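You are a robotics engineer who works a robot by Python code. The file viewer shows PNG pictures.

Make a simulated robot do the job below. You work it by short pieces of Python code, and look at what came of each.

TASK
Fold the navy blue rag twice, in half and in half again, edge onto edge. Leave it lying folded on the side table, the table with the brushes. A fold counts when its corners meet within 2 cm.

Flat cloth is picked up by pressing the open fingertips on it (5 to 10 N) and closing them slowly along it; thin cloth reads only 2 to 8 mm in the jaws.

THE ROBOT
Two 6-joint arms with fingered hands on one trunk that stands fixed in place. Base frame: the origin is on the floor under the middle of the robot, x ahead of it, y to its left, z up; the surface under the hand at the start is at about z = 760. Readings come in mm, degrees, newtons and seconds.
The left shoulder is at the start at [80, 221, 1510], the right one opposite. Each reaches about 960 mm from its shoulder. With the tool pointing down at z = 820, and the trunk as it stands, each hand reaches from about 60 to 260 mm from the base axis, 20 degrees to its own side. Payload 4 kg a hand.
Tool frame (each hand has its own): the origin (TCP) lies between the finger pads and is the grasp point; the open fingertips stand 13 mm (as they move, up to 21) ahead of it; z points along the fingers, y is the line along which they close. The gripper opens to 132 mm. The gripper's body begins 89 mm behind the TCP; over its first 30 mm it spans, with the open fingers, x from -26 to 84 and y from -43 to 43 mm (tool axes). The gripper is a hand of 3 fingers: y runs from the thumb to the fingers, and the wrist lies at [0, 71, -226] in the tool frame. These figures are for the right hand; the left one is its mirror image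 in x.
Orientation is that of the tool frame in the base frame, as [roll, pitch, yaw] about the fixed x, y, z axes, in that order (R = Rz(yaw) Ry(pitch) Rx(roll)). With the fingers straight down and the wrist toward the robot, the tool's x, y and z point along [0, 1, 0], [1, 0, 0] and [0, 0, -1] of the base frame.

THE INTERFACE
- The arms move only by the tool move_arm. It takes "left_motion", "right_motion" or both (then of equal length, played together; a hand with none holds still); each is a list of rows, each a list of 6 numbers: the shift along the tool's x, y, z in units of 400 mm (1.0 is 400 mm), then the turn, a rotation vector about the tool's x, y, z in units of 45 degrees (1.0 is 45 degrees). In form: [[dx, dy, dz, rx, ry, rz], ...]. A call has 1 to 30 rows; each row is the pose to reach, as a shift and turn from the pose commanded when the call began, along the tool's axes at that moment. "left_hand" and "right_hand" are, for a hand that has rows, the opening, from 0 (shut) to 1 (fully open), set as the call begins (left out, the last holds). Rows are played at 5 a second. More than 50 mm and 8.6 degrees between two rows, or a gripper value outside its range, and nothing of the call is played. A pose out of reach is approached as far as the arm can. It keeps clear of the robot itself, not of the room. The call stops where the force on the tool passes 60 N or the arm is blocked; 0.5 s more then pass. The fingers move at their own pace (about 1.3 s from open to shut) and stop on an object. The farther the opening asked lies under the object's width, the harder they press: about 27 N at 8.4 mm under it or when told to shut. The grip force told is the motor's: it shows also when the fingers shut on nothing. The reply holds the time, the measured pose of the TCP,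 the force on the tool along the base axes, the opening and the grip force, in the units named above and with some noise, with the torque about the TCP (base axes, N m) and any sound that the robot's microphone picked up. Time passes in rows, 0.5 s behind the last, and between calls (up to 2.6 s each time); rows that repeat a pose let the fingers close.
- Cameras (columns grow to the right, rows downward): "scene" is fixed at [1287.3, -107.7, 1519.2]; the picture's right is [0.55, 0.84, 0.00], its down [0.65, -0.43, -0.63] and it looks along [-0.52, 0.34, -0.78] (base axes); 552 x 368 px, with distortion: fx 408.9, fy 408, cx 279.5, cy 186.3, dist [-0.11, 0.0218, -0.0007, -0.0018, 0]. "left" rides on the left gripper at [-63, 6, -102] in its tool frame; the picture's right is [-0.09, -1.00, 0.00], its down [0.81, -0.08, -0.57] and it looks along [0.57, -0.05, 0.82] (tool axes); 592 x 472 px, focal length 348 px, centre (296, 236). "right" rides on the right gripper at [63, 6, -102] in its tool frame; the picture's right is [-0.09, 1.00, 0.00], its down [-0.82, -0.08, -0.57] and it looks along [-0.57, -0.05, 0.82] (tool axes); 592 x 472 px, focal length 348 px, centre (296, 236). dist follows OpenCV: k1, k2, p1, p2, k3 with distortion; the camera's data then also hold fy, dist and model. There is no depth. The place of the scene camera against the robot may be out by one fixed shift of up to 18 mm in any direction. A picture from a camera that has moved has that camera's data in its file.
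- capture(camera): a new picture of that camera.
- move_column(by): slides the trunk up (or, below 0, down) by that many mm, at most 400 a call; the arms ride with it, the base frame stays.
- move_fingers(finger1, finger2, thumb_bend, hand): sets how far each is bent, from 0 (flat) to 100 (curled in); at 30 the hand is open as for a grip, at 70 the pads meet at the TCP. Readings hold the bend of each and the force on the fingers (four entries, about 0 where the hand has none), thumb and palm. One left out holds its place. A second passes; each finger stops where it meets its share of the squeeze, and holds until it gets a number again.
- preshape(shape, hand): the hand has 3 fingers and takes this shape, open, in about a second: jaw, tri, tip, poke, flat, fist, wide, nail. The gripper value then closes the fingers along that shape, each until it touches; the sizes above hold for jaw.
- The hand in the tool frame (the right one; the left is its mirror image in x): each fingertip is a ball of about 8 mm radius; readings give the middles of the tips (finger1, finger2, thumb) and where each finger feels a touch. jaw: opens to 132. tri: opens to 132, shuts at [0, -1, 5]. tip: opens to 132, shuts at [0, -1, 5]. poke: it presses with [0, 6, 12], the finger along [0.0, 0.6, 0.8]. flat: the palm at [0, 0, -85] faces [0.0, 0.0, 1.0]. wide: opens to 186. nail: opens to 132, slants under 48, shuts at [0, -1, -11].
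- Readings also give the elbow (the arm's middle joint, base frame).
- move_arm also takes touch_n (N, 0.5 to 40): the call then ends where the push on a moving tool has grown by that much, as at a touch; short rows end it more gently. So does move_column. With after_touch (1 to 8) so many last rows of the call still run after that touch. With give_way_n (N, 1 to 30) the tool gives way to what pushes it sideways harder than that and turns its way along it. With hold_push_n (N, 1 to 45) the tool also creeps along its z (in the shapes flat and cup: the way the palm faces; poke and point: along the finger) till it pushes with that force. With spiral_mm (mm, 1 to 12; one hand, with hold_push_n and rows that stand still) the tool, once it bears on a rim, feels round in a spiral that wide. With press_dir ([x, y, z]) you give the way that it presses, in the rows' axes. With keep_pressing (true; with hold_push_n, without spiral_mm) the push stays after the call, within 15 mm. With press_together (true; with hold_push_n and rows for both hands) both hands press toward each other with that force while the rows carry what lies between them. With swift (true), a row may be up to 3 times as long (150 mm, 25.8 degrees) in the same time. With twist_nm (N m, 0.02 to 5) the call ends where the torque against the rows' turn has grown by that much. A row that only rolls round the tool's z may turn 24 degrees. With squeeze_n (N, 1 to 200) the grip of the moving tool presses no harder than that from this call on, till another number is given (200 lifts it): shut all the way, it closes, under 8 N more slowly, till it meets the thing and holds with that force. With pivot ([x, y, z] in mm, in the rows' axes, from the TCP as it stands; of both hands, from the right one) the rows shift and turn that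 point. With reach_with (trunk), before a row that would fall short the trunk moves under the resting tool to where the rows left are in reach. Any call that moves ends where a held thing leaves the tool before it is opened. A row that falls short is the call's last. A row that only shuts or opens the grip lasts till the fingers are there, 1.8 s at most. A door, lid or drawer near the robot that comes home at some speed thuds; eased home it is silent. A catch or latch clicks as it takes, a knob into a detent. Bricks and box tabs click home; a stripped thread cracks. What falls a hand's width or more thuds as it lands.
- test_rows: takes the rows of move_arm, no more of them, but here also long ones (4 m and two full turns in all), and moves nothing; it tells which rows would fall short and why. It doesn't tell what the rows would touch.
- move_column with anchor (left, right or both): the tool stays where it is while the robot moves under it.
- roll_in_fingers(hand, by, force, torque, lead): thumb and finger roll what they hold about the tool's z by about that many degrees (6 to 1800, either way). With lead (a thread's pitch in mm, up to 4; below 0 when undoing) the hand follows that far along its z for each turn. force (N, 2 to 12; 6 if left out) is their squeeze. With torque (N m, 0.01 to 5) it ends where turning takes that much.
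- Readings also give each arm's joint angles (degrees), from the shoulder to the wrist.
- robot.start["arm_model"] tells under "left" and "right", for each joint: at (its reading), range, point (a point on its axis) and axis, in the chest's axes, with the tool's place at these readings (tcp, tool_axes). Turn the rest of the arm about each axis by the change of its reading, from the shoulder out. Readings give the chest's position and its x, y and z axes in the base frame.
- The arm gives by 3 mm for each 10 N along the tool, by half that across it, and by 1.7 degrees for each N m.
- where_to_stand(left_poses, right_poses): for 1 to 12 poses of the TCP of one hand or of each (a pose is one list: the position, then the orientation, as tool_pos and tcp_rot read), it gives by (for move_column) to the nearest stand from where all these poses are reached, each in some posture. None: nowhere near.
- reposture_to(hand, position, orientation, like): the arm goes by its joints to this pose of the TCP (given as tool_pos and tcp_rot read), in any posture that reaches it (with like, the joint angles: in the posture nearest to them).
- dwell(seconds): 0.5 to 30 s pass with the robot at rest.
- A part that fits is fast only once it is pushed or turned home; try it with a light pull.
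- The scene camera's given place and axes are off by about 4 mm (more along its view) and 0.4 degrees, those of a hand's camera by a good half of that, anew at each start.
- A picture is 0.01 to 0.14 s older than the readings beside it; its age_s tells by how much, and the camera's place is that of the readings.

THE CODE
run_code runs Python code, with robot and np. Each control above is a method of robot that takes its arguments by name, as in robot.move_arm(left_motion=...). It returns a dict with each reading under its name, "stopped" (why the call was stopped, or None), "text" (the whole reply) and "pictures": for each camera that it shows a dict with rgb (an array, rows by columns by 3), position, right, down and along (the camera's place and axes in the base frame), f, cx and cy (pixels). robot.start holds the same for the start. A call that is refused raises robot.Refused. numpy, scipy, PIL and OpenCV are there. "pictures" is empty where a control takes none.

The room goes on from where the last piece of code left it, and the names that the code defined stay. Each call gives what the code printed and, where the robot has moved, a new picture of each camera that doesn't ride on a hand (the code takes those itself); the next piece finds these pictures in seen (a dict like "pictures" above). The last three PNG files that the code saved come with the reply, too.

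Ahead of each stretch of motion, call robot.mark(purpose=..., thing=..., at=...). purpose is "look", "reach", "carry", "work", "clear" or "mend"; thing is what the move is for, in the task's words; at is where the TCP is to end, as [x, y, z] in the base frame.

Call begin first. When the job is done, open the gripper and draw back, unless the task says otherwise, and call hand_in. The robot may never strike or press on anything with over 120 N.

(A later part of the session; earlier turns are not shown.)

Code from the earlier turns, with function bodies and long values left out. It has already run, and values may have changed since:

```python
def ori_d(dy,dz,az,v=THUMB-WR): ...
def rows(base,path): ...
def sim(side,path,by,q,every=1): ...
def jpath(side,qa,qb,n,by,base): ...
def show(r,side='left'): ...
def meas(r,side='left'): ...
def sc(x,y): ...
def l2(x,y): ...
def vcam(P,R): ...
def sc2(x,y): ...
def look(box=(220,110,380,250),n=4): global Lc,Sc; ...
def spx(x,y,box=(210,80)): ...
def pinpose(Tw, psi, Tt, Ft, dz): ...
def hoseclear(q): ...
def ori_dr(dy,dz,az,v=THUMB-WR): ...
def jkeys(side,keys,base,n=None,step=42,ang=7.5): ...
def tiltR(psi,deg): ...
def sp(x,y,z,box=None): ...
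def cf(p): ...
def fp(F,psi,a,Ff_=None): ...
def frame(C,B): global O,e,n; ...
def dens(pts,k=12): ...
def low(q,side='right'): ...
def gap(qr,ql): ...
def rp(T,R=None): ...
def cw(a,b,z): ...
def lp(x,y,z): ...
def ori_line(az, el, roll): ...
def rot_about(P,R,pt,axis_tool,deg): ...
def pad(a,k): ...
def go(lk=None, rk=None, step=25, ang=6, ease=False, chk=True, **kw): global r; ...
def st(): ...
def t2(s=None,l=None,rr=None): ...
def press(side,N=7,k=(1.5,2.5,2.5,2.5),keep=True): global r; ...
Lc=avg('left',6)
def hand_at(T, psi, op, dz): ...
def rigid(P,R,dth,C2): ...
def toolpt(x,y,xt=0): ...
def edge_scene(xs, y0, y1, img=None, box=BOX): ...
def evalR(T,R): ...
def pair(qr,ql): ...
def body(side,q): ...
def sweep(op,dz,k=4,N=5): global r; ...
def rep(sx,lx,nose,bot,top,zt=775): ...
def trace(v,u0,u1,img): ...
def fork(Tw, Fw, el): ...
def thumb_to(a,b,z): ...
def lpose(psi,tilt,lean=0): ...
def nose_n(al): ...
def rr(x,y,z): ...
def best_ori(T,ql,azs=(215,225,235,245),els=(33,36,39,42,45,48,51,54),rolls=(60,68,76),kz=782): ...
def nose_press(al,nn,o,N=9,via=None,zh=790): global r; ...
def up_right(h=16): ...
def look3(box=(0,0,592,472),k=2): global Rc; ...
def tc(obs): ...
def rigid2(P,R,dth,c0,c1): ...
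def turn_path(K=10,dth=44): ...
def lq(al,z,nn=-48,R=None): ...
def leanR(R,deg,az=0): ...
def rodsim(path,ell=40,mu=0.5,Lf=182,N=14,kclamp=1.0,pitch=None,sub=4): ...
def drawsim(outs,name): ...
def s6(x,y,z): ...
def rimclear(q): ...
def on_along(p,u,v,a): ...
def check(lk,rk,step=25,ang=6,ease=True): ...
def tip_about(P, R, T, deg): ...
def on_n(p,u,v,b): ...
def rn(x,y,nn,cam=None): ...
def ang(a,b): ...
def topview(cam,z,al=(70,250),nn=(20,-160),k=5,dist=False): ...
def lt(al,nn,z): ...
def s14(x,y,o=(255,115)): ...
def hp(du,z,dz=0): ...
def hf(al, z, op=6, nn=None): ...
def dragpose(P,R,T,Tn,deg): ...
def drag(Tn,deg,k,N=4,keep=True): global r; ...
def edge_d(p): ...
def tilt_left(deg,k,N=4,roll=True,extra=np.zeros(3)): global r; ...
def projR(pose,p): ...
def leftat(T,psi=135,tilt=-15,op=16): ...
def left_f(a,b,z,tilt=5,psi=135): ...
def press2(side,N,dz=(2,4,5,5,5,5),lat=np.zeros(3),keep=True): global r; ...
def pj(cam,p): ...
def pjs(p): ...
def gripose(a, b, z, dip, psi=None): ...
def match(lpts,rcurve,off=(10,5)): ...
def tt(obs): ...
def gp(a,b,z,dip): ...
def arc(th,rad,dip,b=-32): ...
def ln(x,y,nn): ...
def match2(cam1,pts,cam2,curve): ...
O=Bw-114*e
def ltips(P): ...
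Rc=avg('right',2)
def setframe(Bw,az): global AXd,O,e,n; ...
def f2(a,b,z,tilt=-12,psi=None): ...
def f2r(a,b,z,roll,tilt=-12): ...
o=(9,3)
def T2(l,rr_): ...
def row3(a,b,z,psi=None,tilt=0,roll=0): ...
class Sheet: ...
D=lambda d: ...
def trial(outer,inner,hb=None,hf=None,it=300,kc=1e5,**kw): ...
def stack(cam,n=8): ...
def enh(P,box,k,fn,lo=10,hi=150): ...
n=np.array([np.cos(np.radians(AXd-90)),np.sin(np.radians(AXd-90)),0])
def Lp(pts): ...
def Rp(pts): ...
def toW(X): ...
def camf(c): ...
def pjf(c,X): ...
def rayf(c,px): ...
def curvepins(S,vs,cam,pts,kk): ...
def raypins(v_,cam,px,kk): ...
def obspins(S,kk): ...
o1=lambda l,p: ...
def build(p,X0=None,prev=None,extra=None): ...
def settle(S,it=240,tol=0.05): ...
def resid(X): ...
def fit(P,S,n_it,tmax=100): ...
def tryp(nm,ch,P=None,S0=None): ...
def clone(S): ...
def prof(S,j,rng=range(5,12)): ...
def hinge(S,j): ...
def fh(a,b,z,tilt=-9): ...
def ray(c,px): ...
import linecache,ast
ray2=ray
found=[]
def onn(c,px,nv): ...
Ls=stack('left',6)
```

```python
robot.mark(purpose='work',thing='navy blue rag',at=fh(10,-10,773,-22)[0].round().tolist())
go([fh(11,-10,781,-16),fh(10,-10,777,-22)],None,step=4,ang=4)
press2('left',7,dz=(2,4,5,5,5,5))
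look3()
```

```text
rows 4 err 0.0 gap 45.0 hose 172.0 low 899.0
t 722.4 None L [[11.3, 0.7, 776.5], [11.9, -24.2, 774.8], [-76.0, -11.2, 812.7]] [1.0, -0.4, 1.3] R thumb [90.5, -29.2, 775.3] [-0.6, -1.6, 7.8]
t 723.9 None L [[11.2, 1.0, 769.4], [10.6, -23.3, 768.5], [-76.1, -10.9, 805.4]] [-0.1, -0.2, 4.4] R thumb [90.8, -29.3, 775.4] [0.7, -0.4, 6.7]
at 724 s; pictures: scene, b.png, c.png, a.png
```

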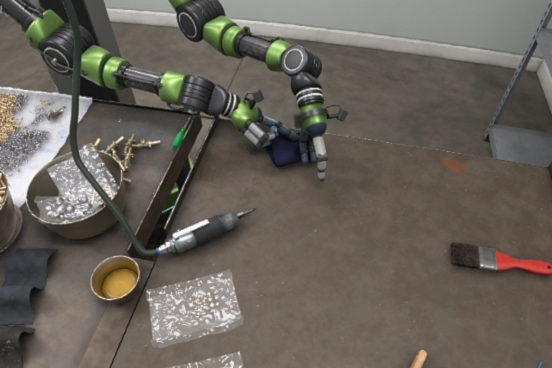

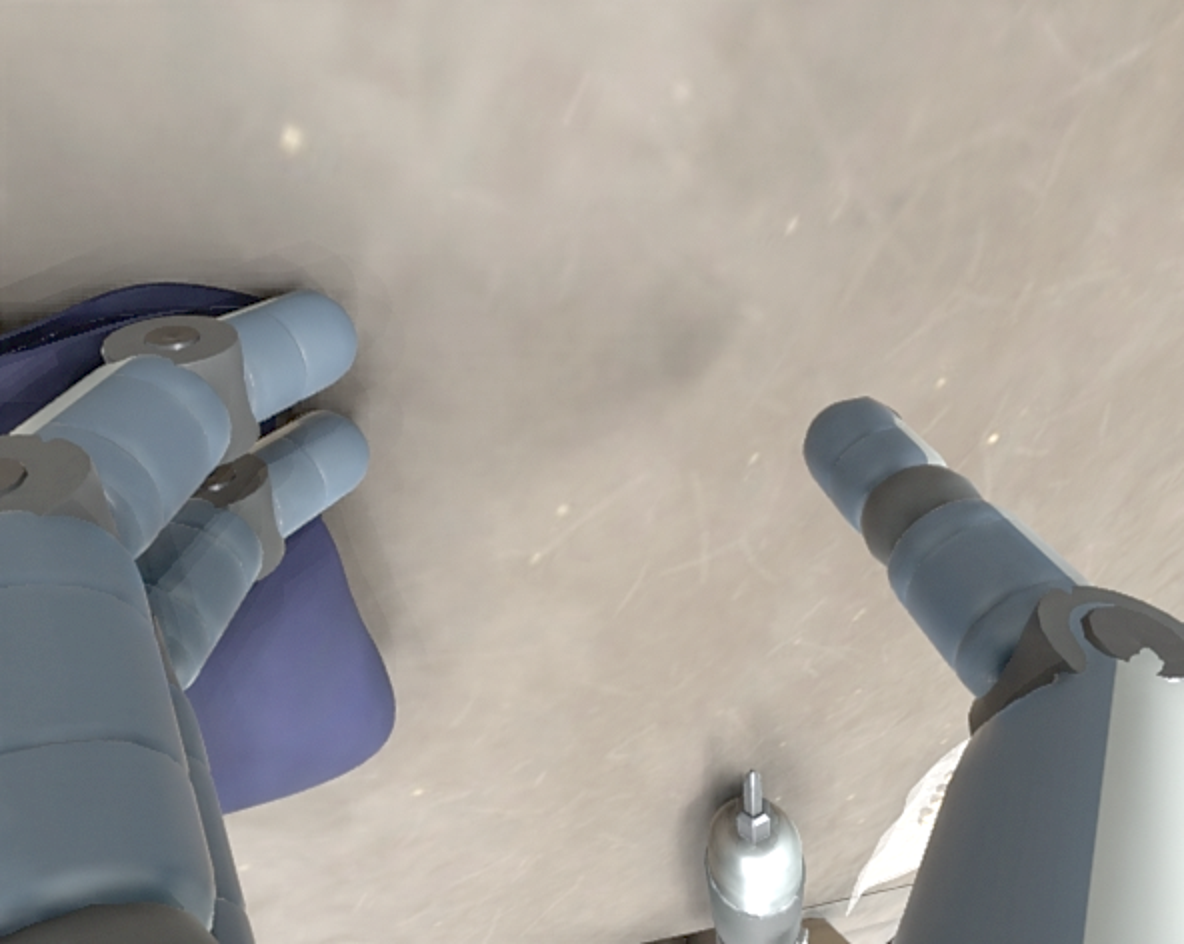

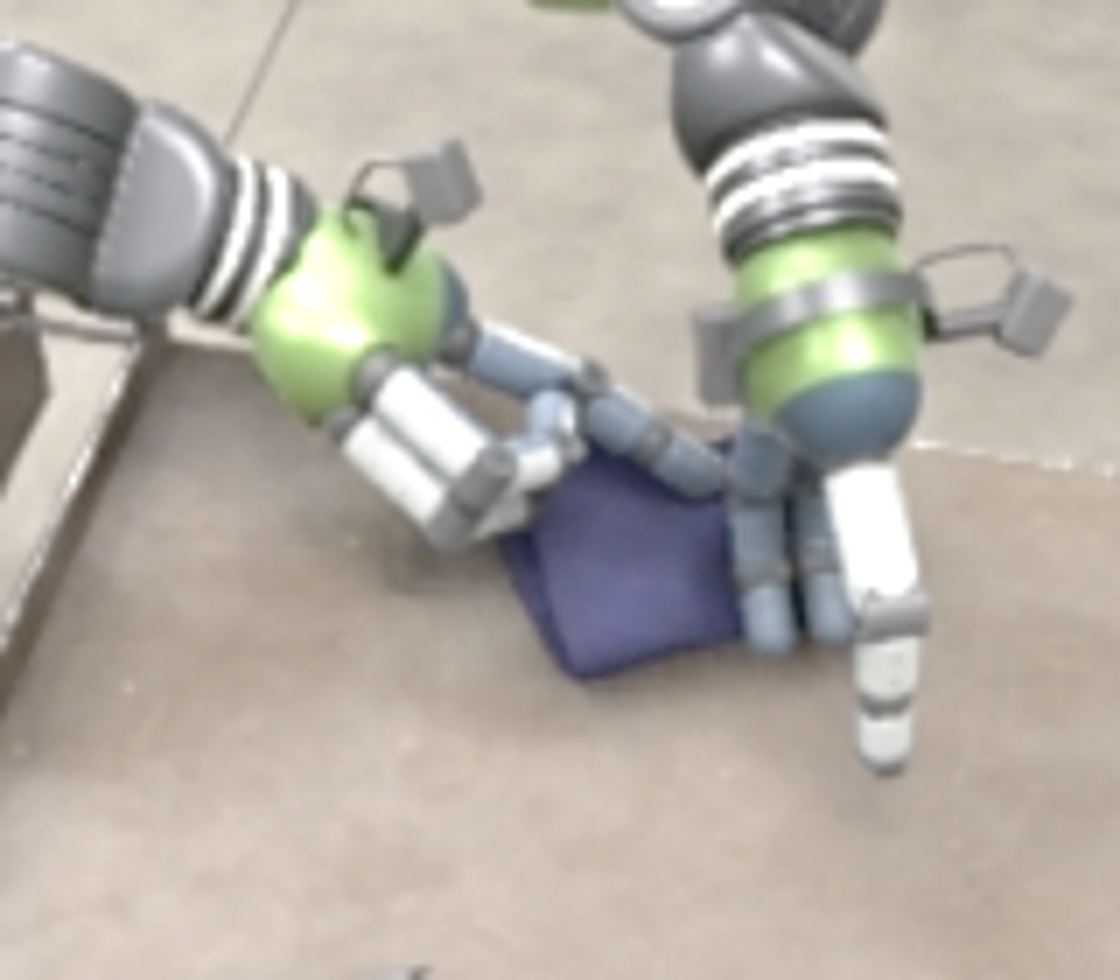

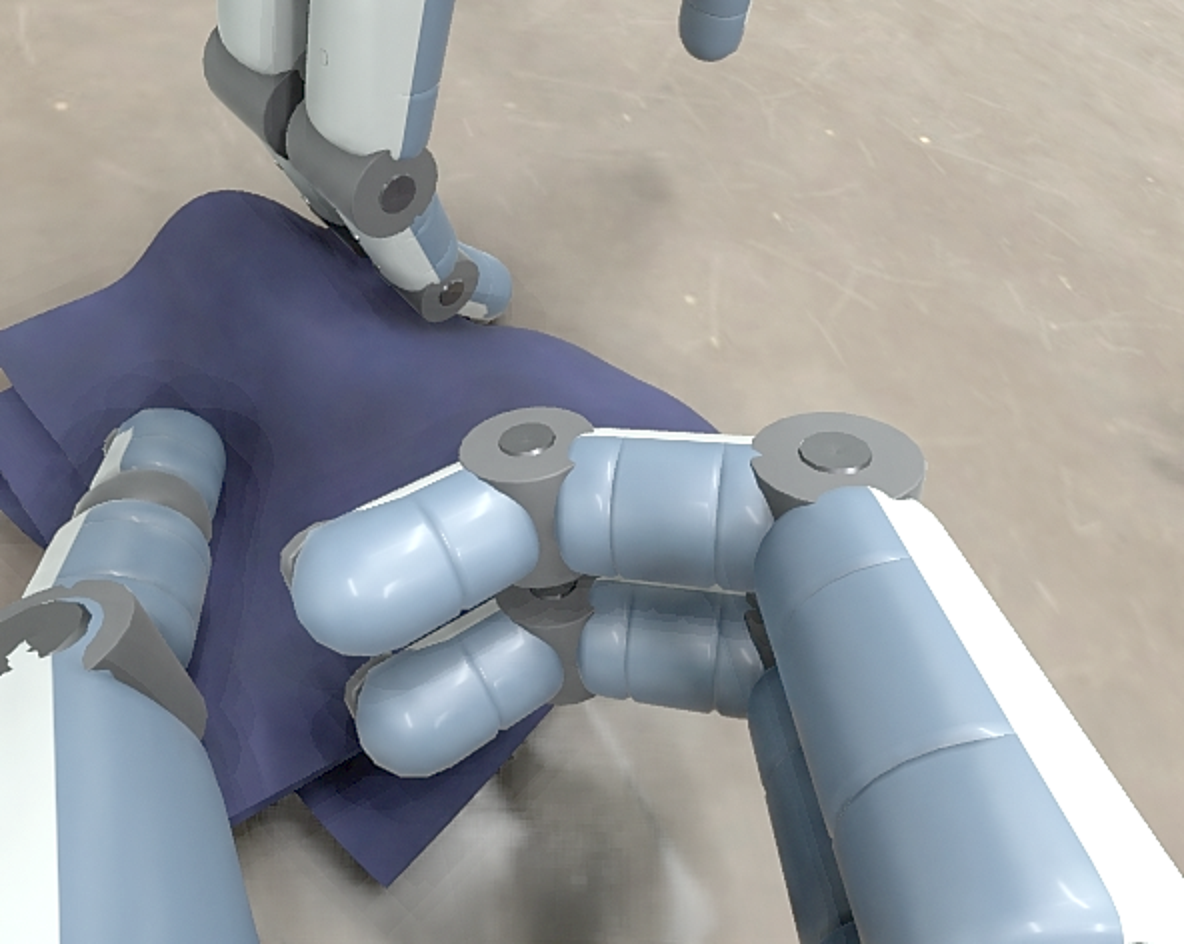

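```python
_=check([fh(12,-10,786,-22),fh(14,-10,784,-40),fh(12,-10,773,-42)],None,step=20,ang=8)
robot.mark(purpose='mend',thing='navy blue rag',at=fh(12,-10,786,-22)[0].round().tolist())
go([fh(12,-10,780,-22),fh(14,-10,789,-22)],None,step=4,ang=4)
look3()
```

```text
[-30.0, -11.0, 799.0] [91.0, -29.0, 776.0] 0.0 0.0 (45, 'cam') low 900 rim 64 hose 171 kn 794
[-29.0, -10.0, 809.0] [91.0, -29.0, 776.0] 0.0 0.0 (51, 'cam') low 900 rim 64 hose 171 kn 794
[-25.0, -9.0, 815.0] [91.0, -29.0, 776.0] 0.0 0.0 (48, 'cam') low 900 rim 64 hose 171 kn 794
[-19.0, -10.0, 818.0] [91.0, -29.0, 776.0] 0.0 0.0 (41, 'cam') low 900 rim 64 hose 171 kn 794
[-18.0, -10.0, 816.0] [91.0, -29.0, 776.0] 0.0 0.0 (38, 'cam') low 900 rim 64 hose 171 kn 794
[-19.0, -10.0, 808.0] [91.0, -29.0, 776.0] 0.0 0.0 (36, 'cam') low 900 rim 64 hose 171 kn 794
rows 6 err 0.0 gap 44.0 hose 173.0 low 899.0
t 726.1 None L [[13.8, 3.8, 786.1], [12.2, -20.7, 786.2], [-74.6, -8.4, 822.9]] [0.9, 0.2, 0.6] R thumb [90.4, -29.1, 775.3] [-1.0, -0.5, 8.5]
at 726 s; pictures: scene, b.png, c.png, a.png
```

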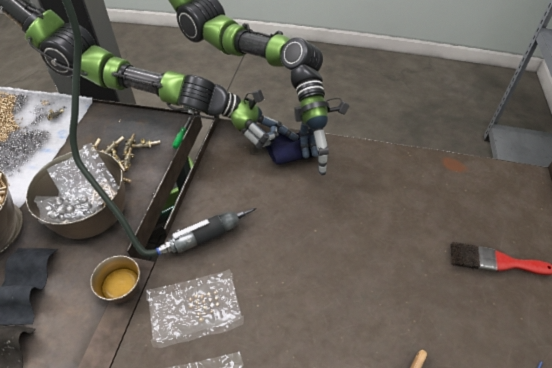

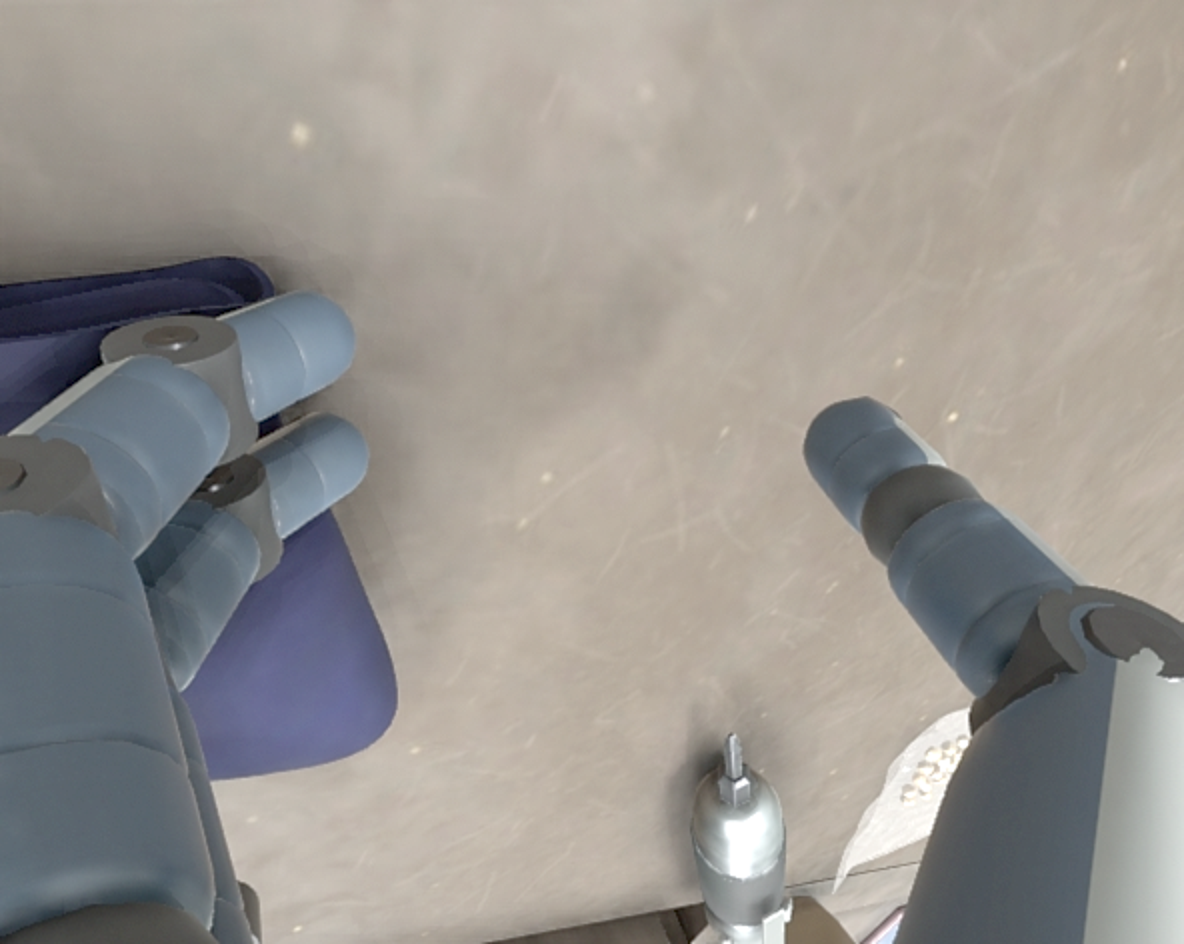

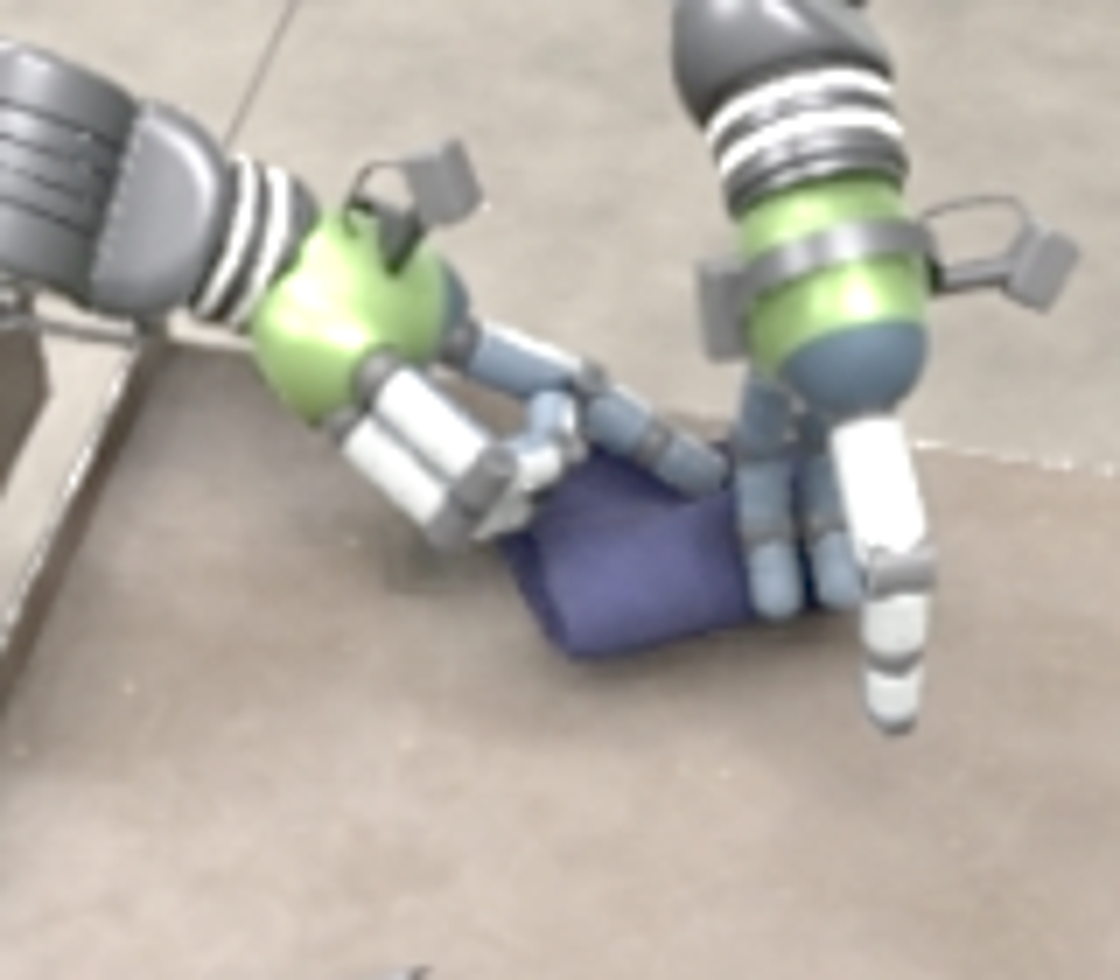

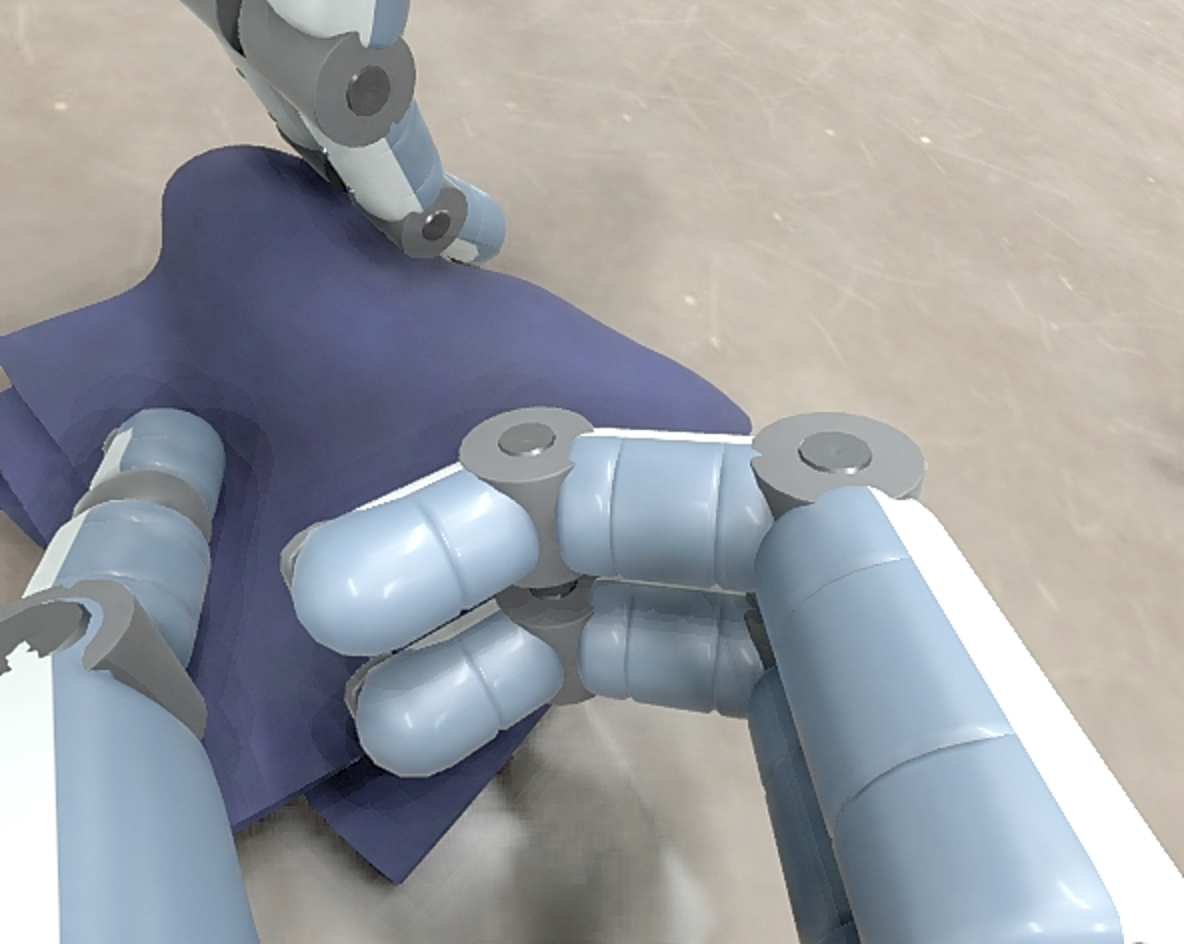

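```python
Ls=stack('left',6); enh(Ls,(0,115,190,200),6,'b.png',10,170)
print('base',[lp(x,y,763).tolist() for x,y in ((2,285),(80,277),(160,267),(205,259),(235,257))])
print('prof',[onn(Lc,p_,5.5).tolist() for p_ in ((2,285),(80,277),(160,267),(205,259),(235,257),(258,267),(273,288),(265,300))])
print('bulge',[onn(Rc,(x+o[0],y+o[1]),11).tolist() for x,y in ((130,290),(158,260),(162,215),(172,175),(205,150),(245,145),(295,156))])
```

```text
base [[59.9, 5.8, 763.0], [48.8, 6.6, 763.0], [36.6, 7.8, 763.0], [29.3, 9.0, 763.0], [24.4, 9.1, 763.0]]
prof [[60.2, 5.5, 762.1], [49.6, 5.5, 759.8], [37.6, 5.5, 756.1], [30.3, 5.5, 752.5], [25.1, 5.5, 751.9], [21.1, 5.5, 758.2], [18.9, 5.5, 769.6], [20.3, 5.5, 775.1]]
bulge [[77.9, 11.0, 776.9], [70.8, 11.0, 781.2], [67.0, 11.0, 790.9], [62.8, 11.0, 798.3], [55.5, 11.0, 801.1], [47.6, 11.0, 799.4], [37.4, 11.0, 793.2]]
at 726 s; pictures: b.png
```

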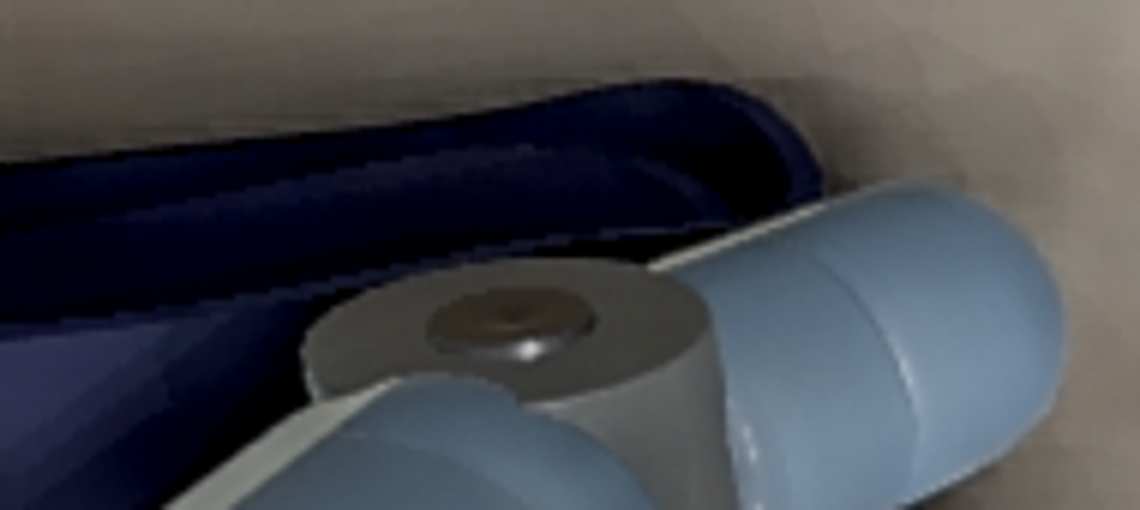

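```python
go([fh(13,-9,786,-31),fh(12,-9,783,-41)],None,step=4,ang=4)
look3()
```

```text
rows 5 err 0.0 gap 40.0 hose 173.0 low 899.0
t 727.6 None L [[13.6, 4.1, 782.6], [13.6, -20.0, 783.7], [-58.1, -7.9, 845.8]] [0.1, -0.4, 0.2] R thumb [90.5, -29.2, 775.3] [-1.0, 0.0, 7.1]
at 728 s; pictures: scene, b.png, c.png, a.png
```

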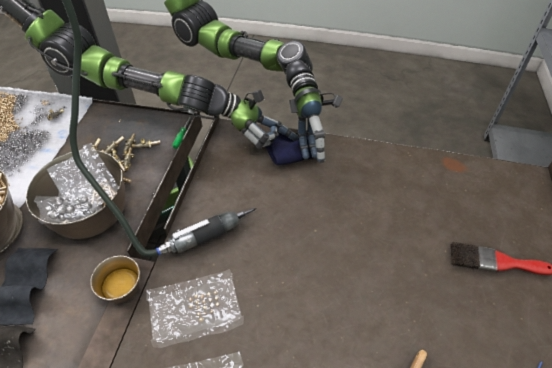

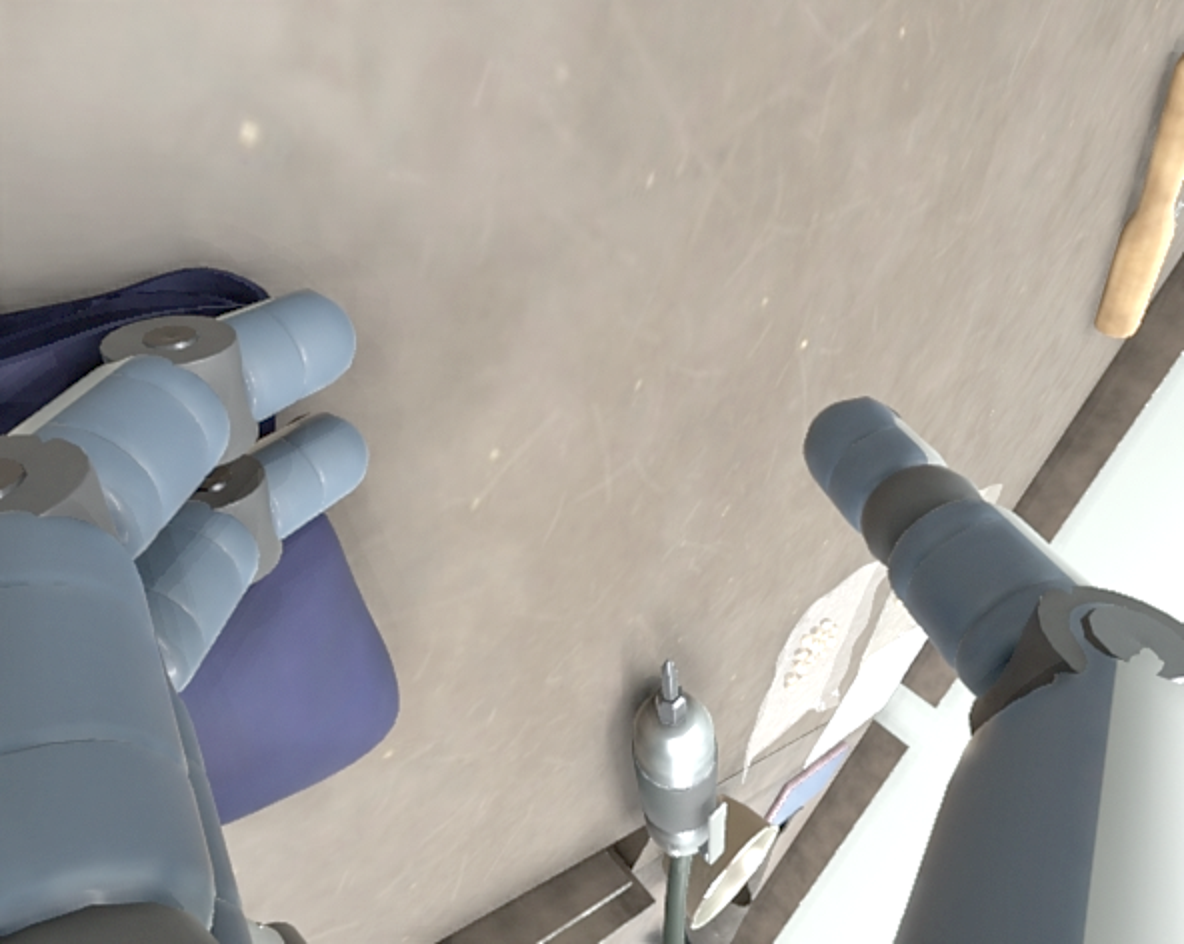

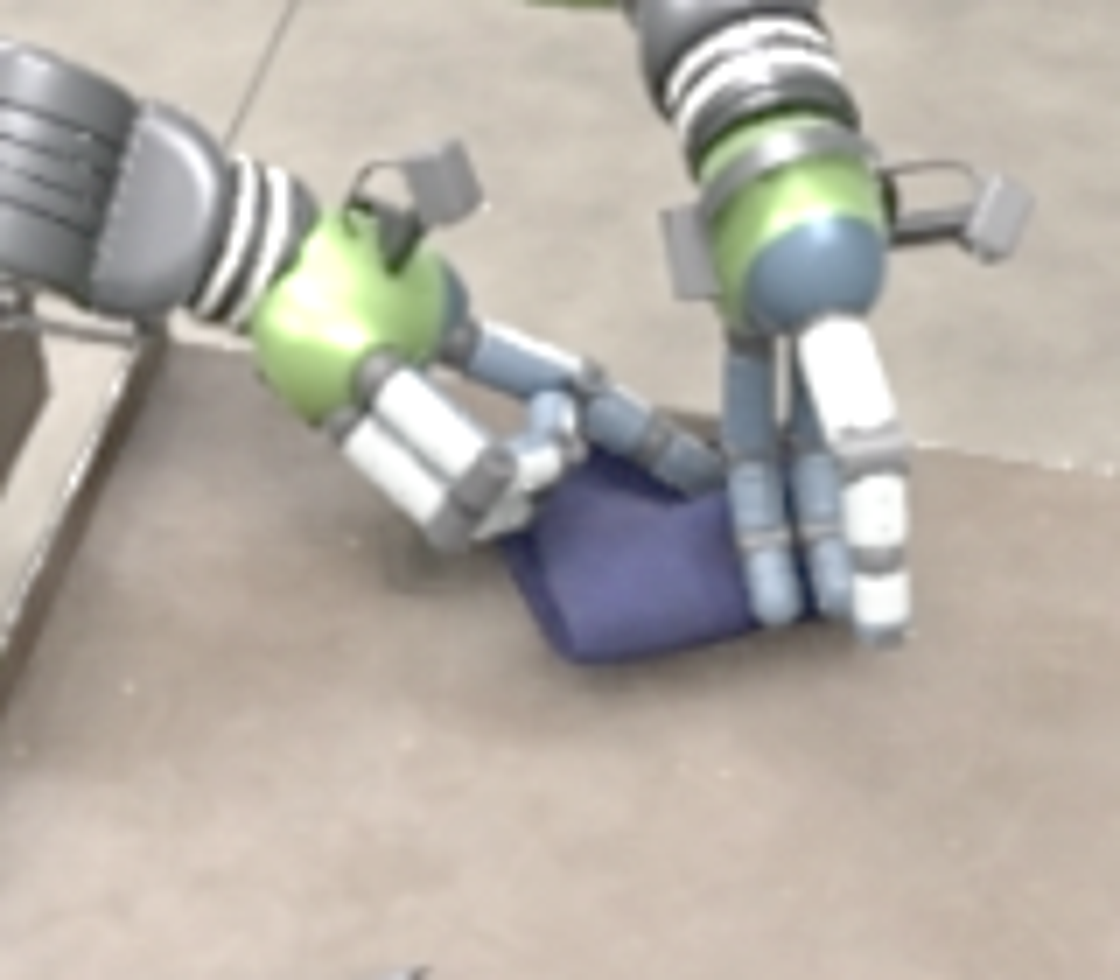

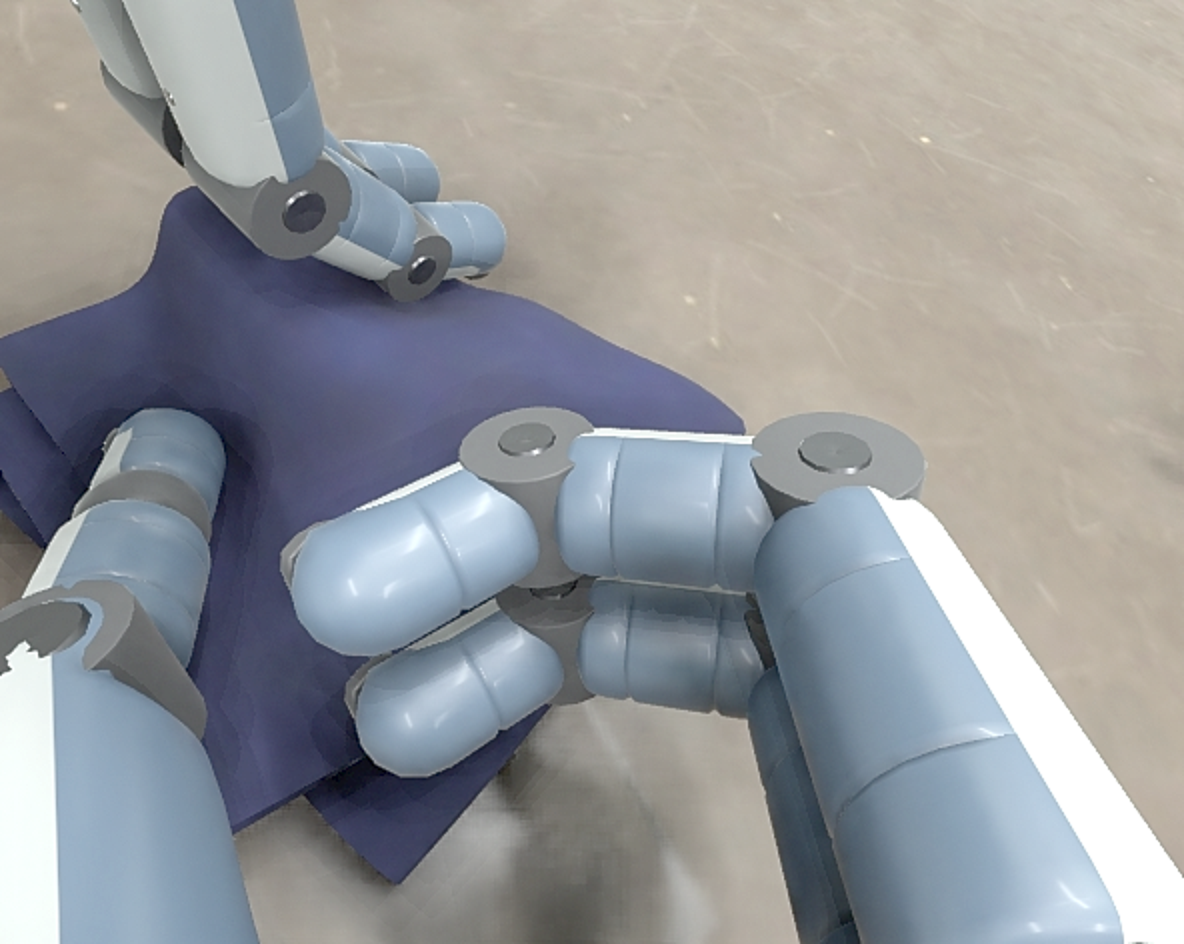

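```python
Ls=stack('left',6); enh(Ls,(0,115,190,200),6,'b.png',10,170)
print('base z763',[lp(x,y,763).tolist() for x,y in ((2,315),(60,303),(120,289),(165,273),(200,267),(235,274))])
print('prof',[onn(Lc,p_,8).tolist() for p_ in ((2,315),(60,303),(120,289),(165,273),(200,267),(235,274),(262,290),(269,299))])
print('apex',[onn(Lc,(275,420),v_).tolist() for v_ in (-10,-14,-18)], [onn(Lc,(328,517),v_).tolist() for v_ in (-34,-40)])
print('joint',onn(Lc,(171,337),14),onn(Rc,(422+o[0],270+o[1]),-30),'big',onn(Rc,(304+o[0],211+o[1]),-31),'ball',onn(Rc,(478+o[0],238+o[1]),-20))
print('bulge',[onn(Rc,(x+o[0],y+o[1]),11).tolist() for x,y in ((130,290),(152,262),(160,225),(172,198),(192,187))])
```

```text
base z763 [[50.2, 6.2, 763.0], [42.8, 6.7, 763.0], [34.5, 7.4, 763.0], [27.6, 9.0, 763.0], [22.2, 9.1, 763.0], [17.0, 7.1, 763.0]]
prof [[50.2, 8.0, 767.8], [43.1, 8.0, 766.6], [34.7, 8.0, 764.5], [27.1, 8.0, 760.2], [21.5, 8.0, 759.7], [17.7, 8.0, 765.5], [16.4, 8.0, 774.4], [16.8, 8.0, 778.6]]
apex [[21.4, -10.0, 785.0], [19.5, -14.0, 778.4], [17.7, -18.0, 771.8]] [[15.2, -34.0, 784.5], [12.7, -40.0, 777.3]]
joint [ 35.6  14.  799.7] [ 36.8 -30.  793.9] big [ 60.4 -31.  819.4] ball [ 12.1 -20.  782.4]
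bulge [[77.9, 11.0, 776.9], [71.9, 11.0, 781.4], [67.9, 11.0, 788.9], [64.1, 11.0, 793.7], [59.9, 11.0, 794.5]]
at 728 s; pictures: b.png
```

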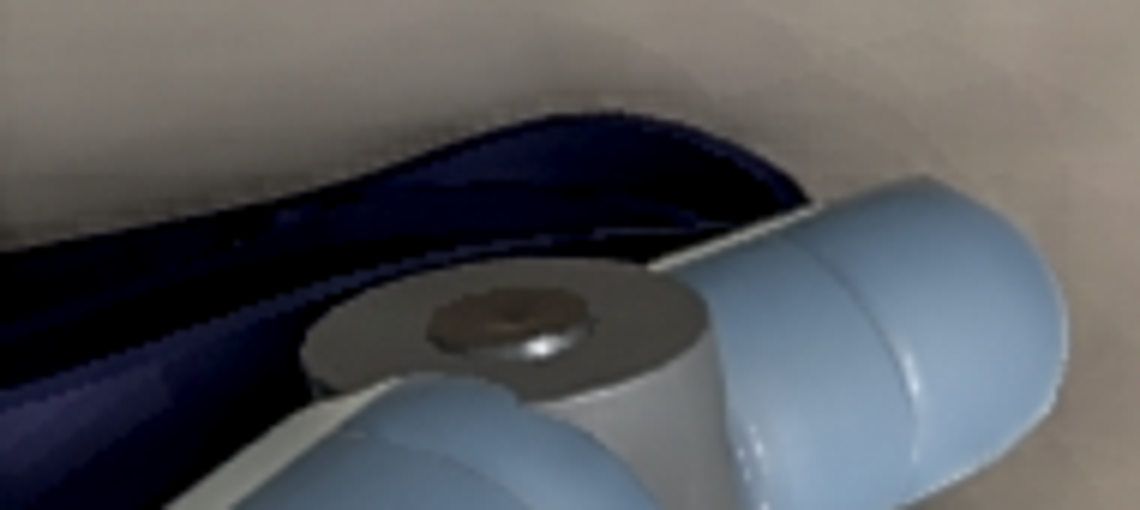

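```python
robot.mark(purpose='work',thing='navy blue rag',at=fh(6,-9,773,-42)[0].round().tolist())
go([fh(8,-9,780,-42),fh(5.5,-9,775.5,-43)],None,step=3,ang=4)
look3()
print('base z763',[lp(x,y,763).tolist() for x,y in ((2,315),(60,303),(120,289))])
```

```text
rows 4 err 0.0 gap 37.0 hose 173.0 low 899.0
t 728.9 None L [[7.6, 2.2, 777.5], [7.6, -21.9, 778.7], [-61.6, -9.7, 843.7]] [0.3, -1.0, 0.4] R thumb [90.5, -29.2, 775.3] [-1.3, 0.1, 7.2]
base z763 [[43.4, 7.9, 763.0], [36.6, 8.3, 763.0], [28.8, 8.9, 763.0]]
at 729 s; pictures: scene, b.png, c.png, a.png
```

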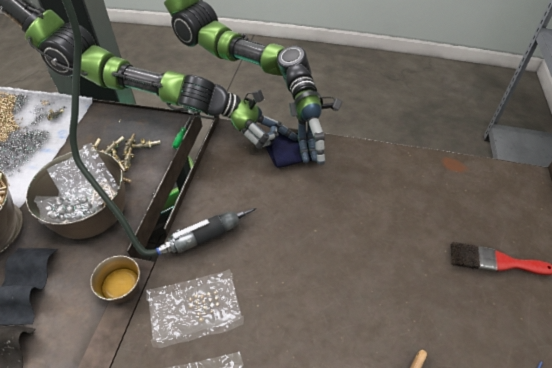

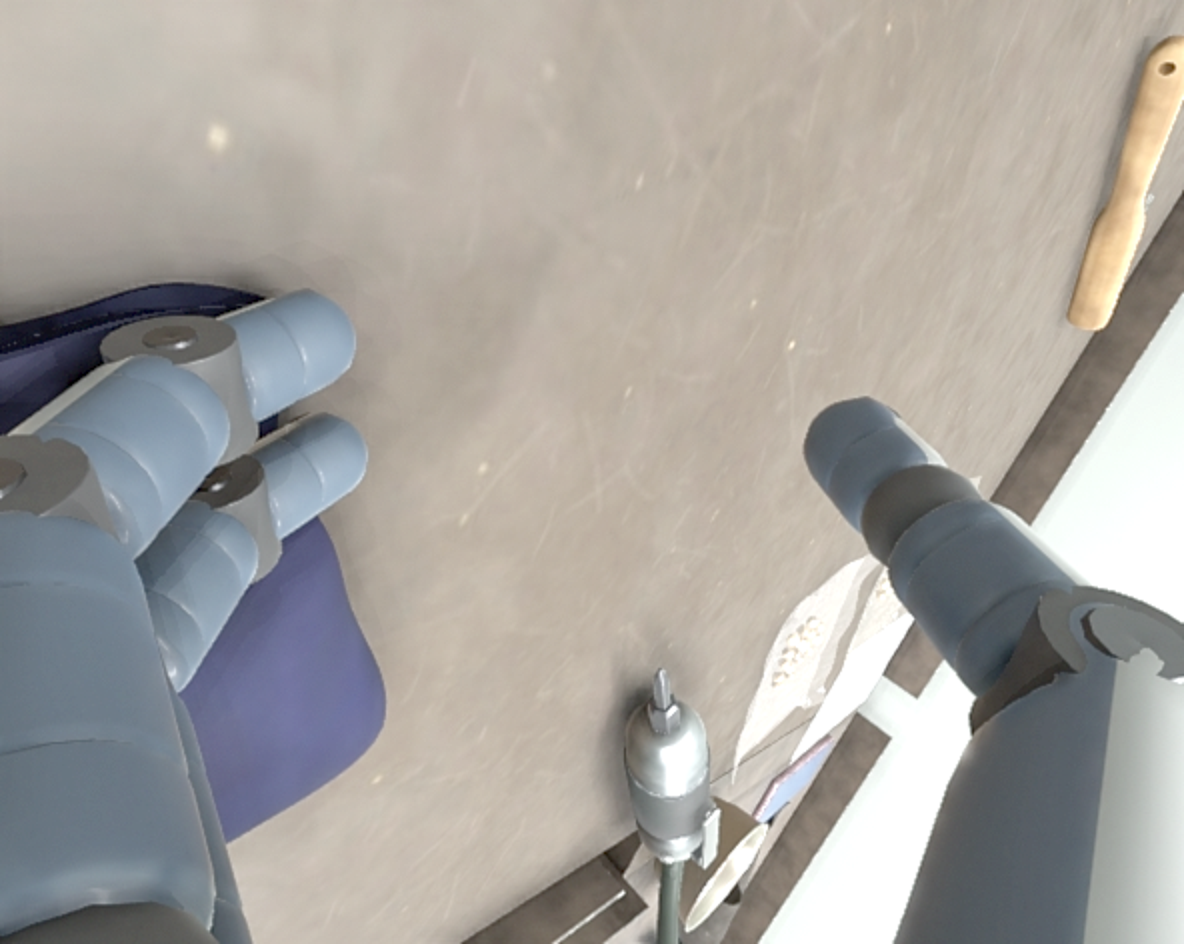

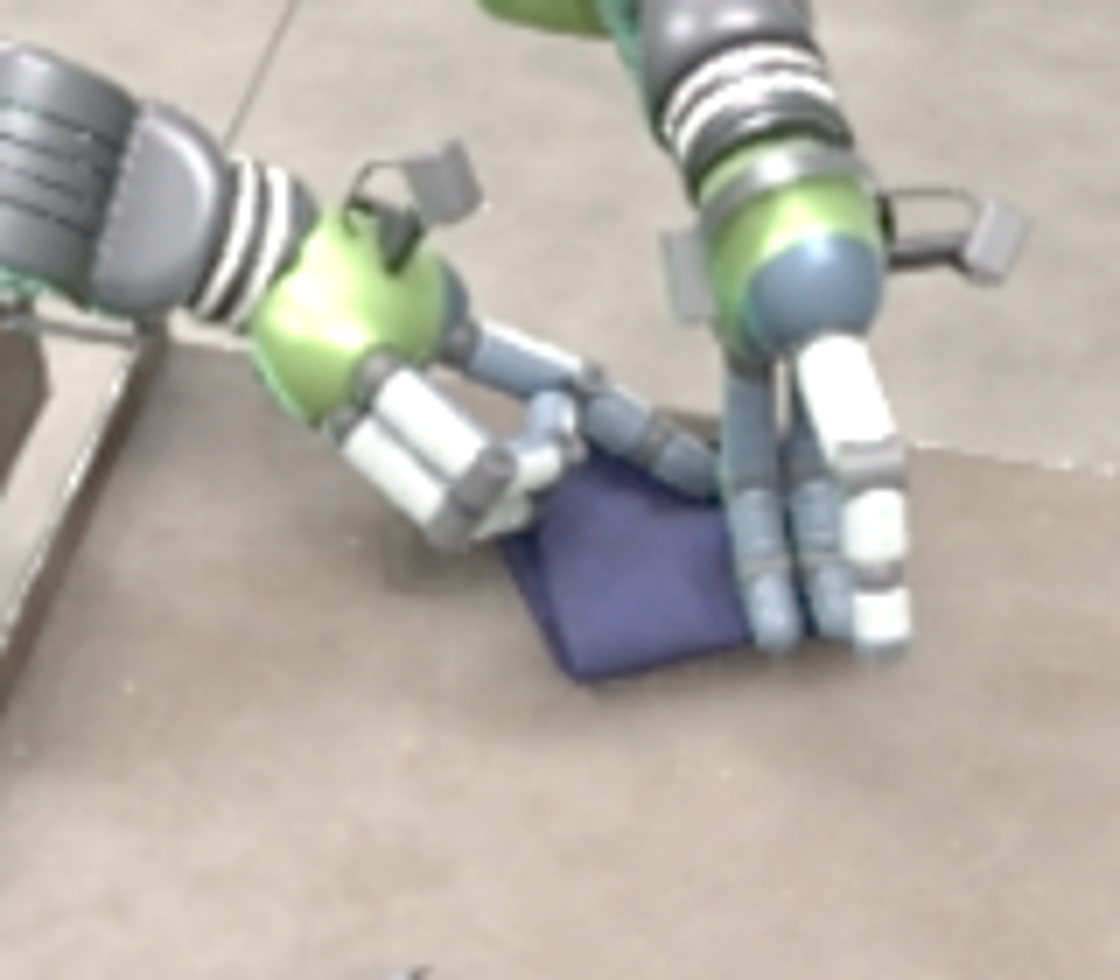

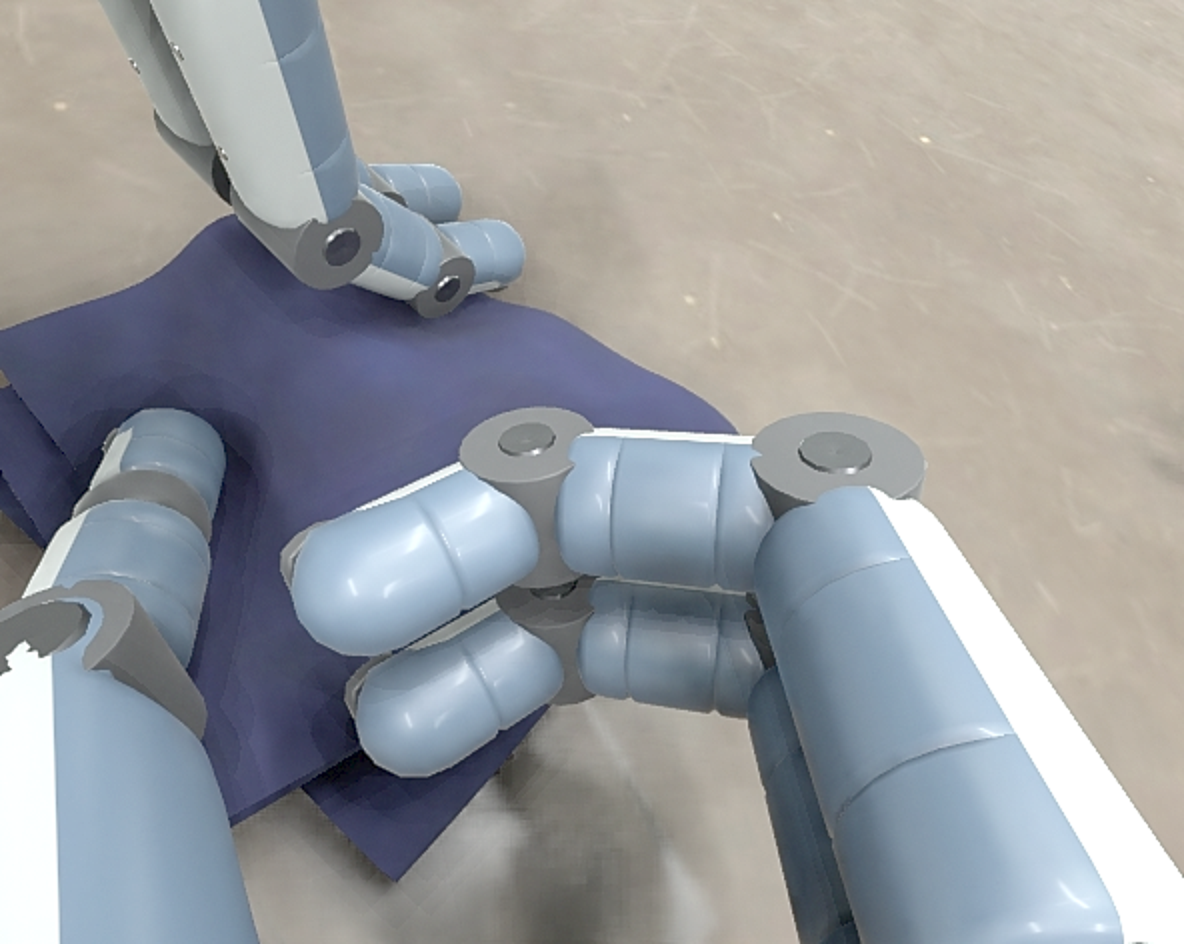

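```python
Ls=stack('left',6); enh(Ls,(0,125,190,210),6,'b.png',0,110)
pts=((2,326),(50,315),(100,298),(135,287),(170,282),(210,286),(245,294),(268,300))
for v_ in (5,7,9): print(v_,[onn(Lc,p_,v_)[[0,2]].tolist() for p_ in pts])
print('apex',[onn(Lc,(278,420),v_).tolist() for v_ in (-14,-18,-22)], [onn(Lc,(320,518),v_).tolist() for v_ in (-40,-46)])
print('bulge',[onn(Rc,(x+o[0],y+o[1]),11).tolist() for x,y in ((2,330),(60,310),(130,287),(165,265),(190,238),(212,220),(235,213))])
print('top edge L',[onn(Lc,p_,10)[[0,2]].tolist() for p_ in ((2,355),(50,343),(100,330),(150,314),(200,309),(235,309))])
print('Bend',rr(2+o[0],510+o[1],763),rr(42+o[0],548+o[1],763))
```

```text
5 [[43.8, 759.4], [37.8, 758.4], [30.5, 755.0], [24.9, 752.7], [19.8, 753.0], [15.0, 757.7], [11.6, 763.7], [9.6, 767.9]]
7 [[44.0, 764.5], [38.3, 763.5], [31.3, 760.3], [25.9, 758.1], [21.0, 758.4], [16.5, 762.9], [13.2, 768.7], [11.2, 772.7]]
9 [[44.2, 769.6], [38.8, 768.7], [32.0, 765.6], [27.0, 763.5], [22.2, 763.8], [17.9, 768.1], [14.8, 773.6], [12.9, 777.4]]
apex [[13.5, -14.0, 773.5], [11.4, -18.0, 767.0], [9.3, -22.0, 760.5]] [[8.4, -40.0, 771.0], [5.8, -46.0, 763.8]]
bulge [[100.6, 11.0, 779.6], [90.7, 11.0, 778.8], [77.7, 11.0, 777.6], [69.9, 11.0, 779.4], [63.4, 11.0, 783.4], [58.0, 11.0, 785.6], [53.0, 11.0, 785.1]]
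top edge L [[45.8, 781.0], [40.8, 780.2], [35.2, 779.1], [28.6, 777.0], [22.7, 778.5], [18.8, 780.7]]
Bend [118.5 -11.4 763. ] [117.1 -22.7 763. ]
at 729 s; pictures: b.png
```

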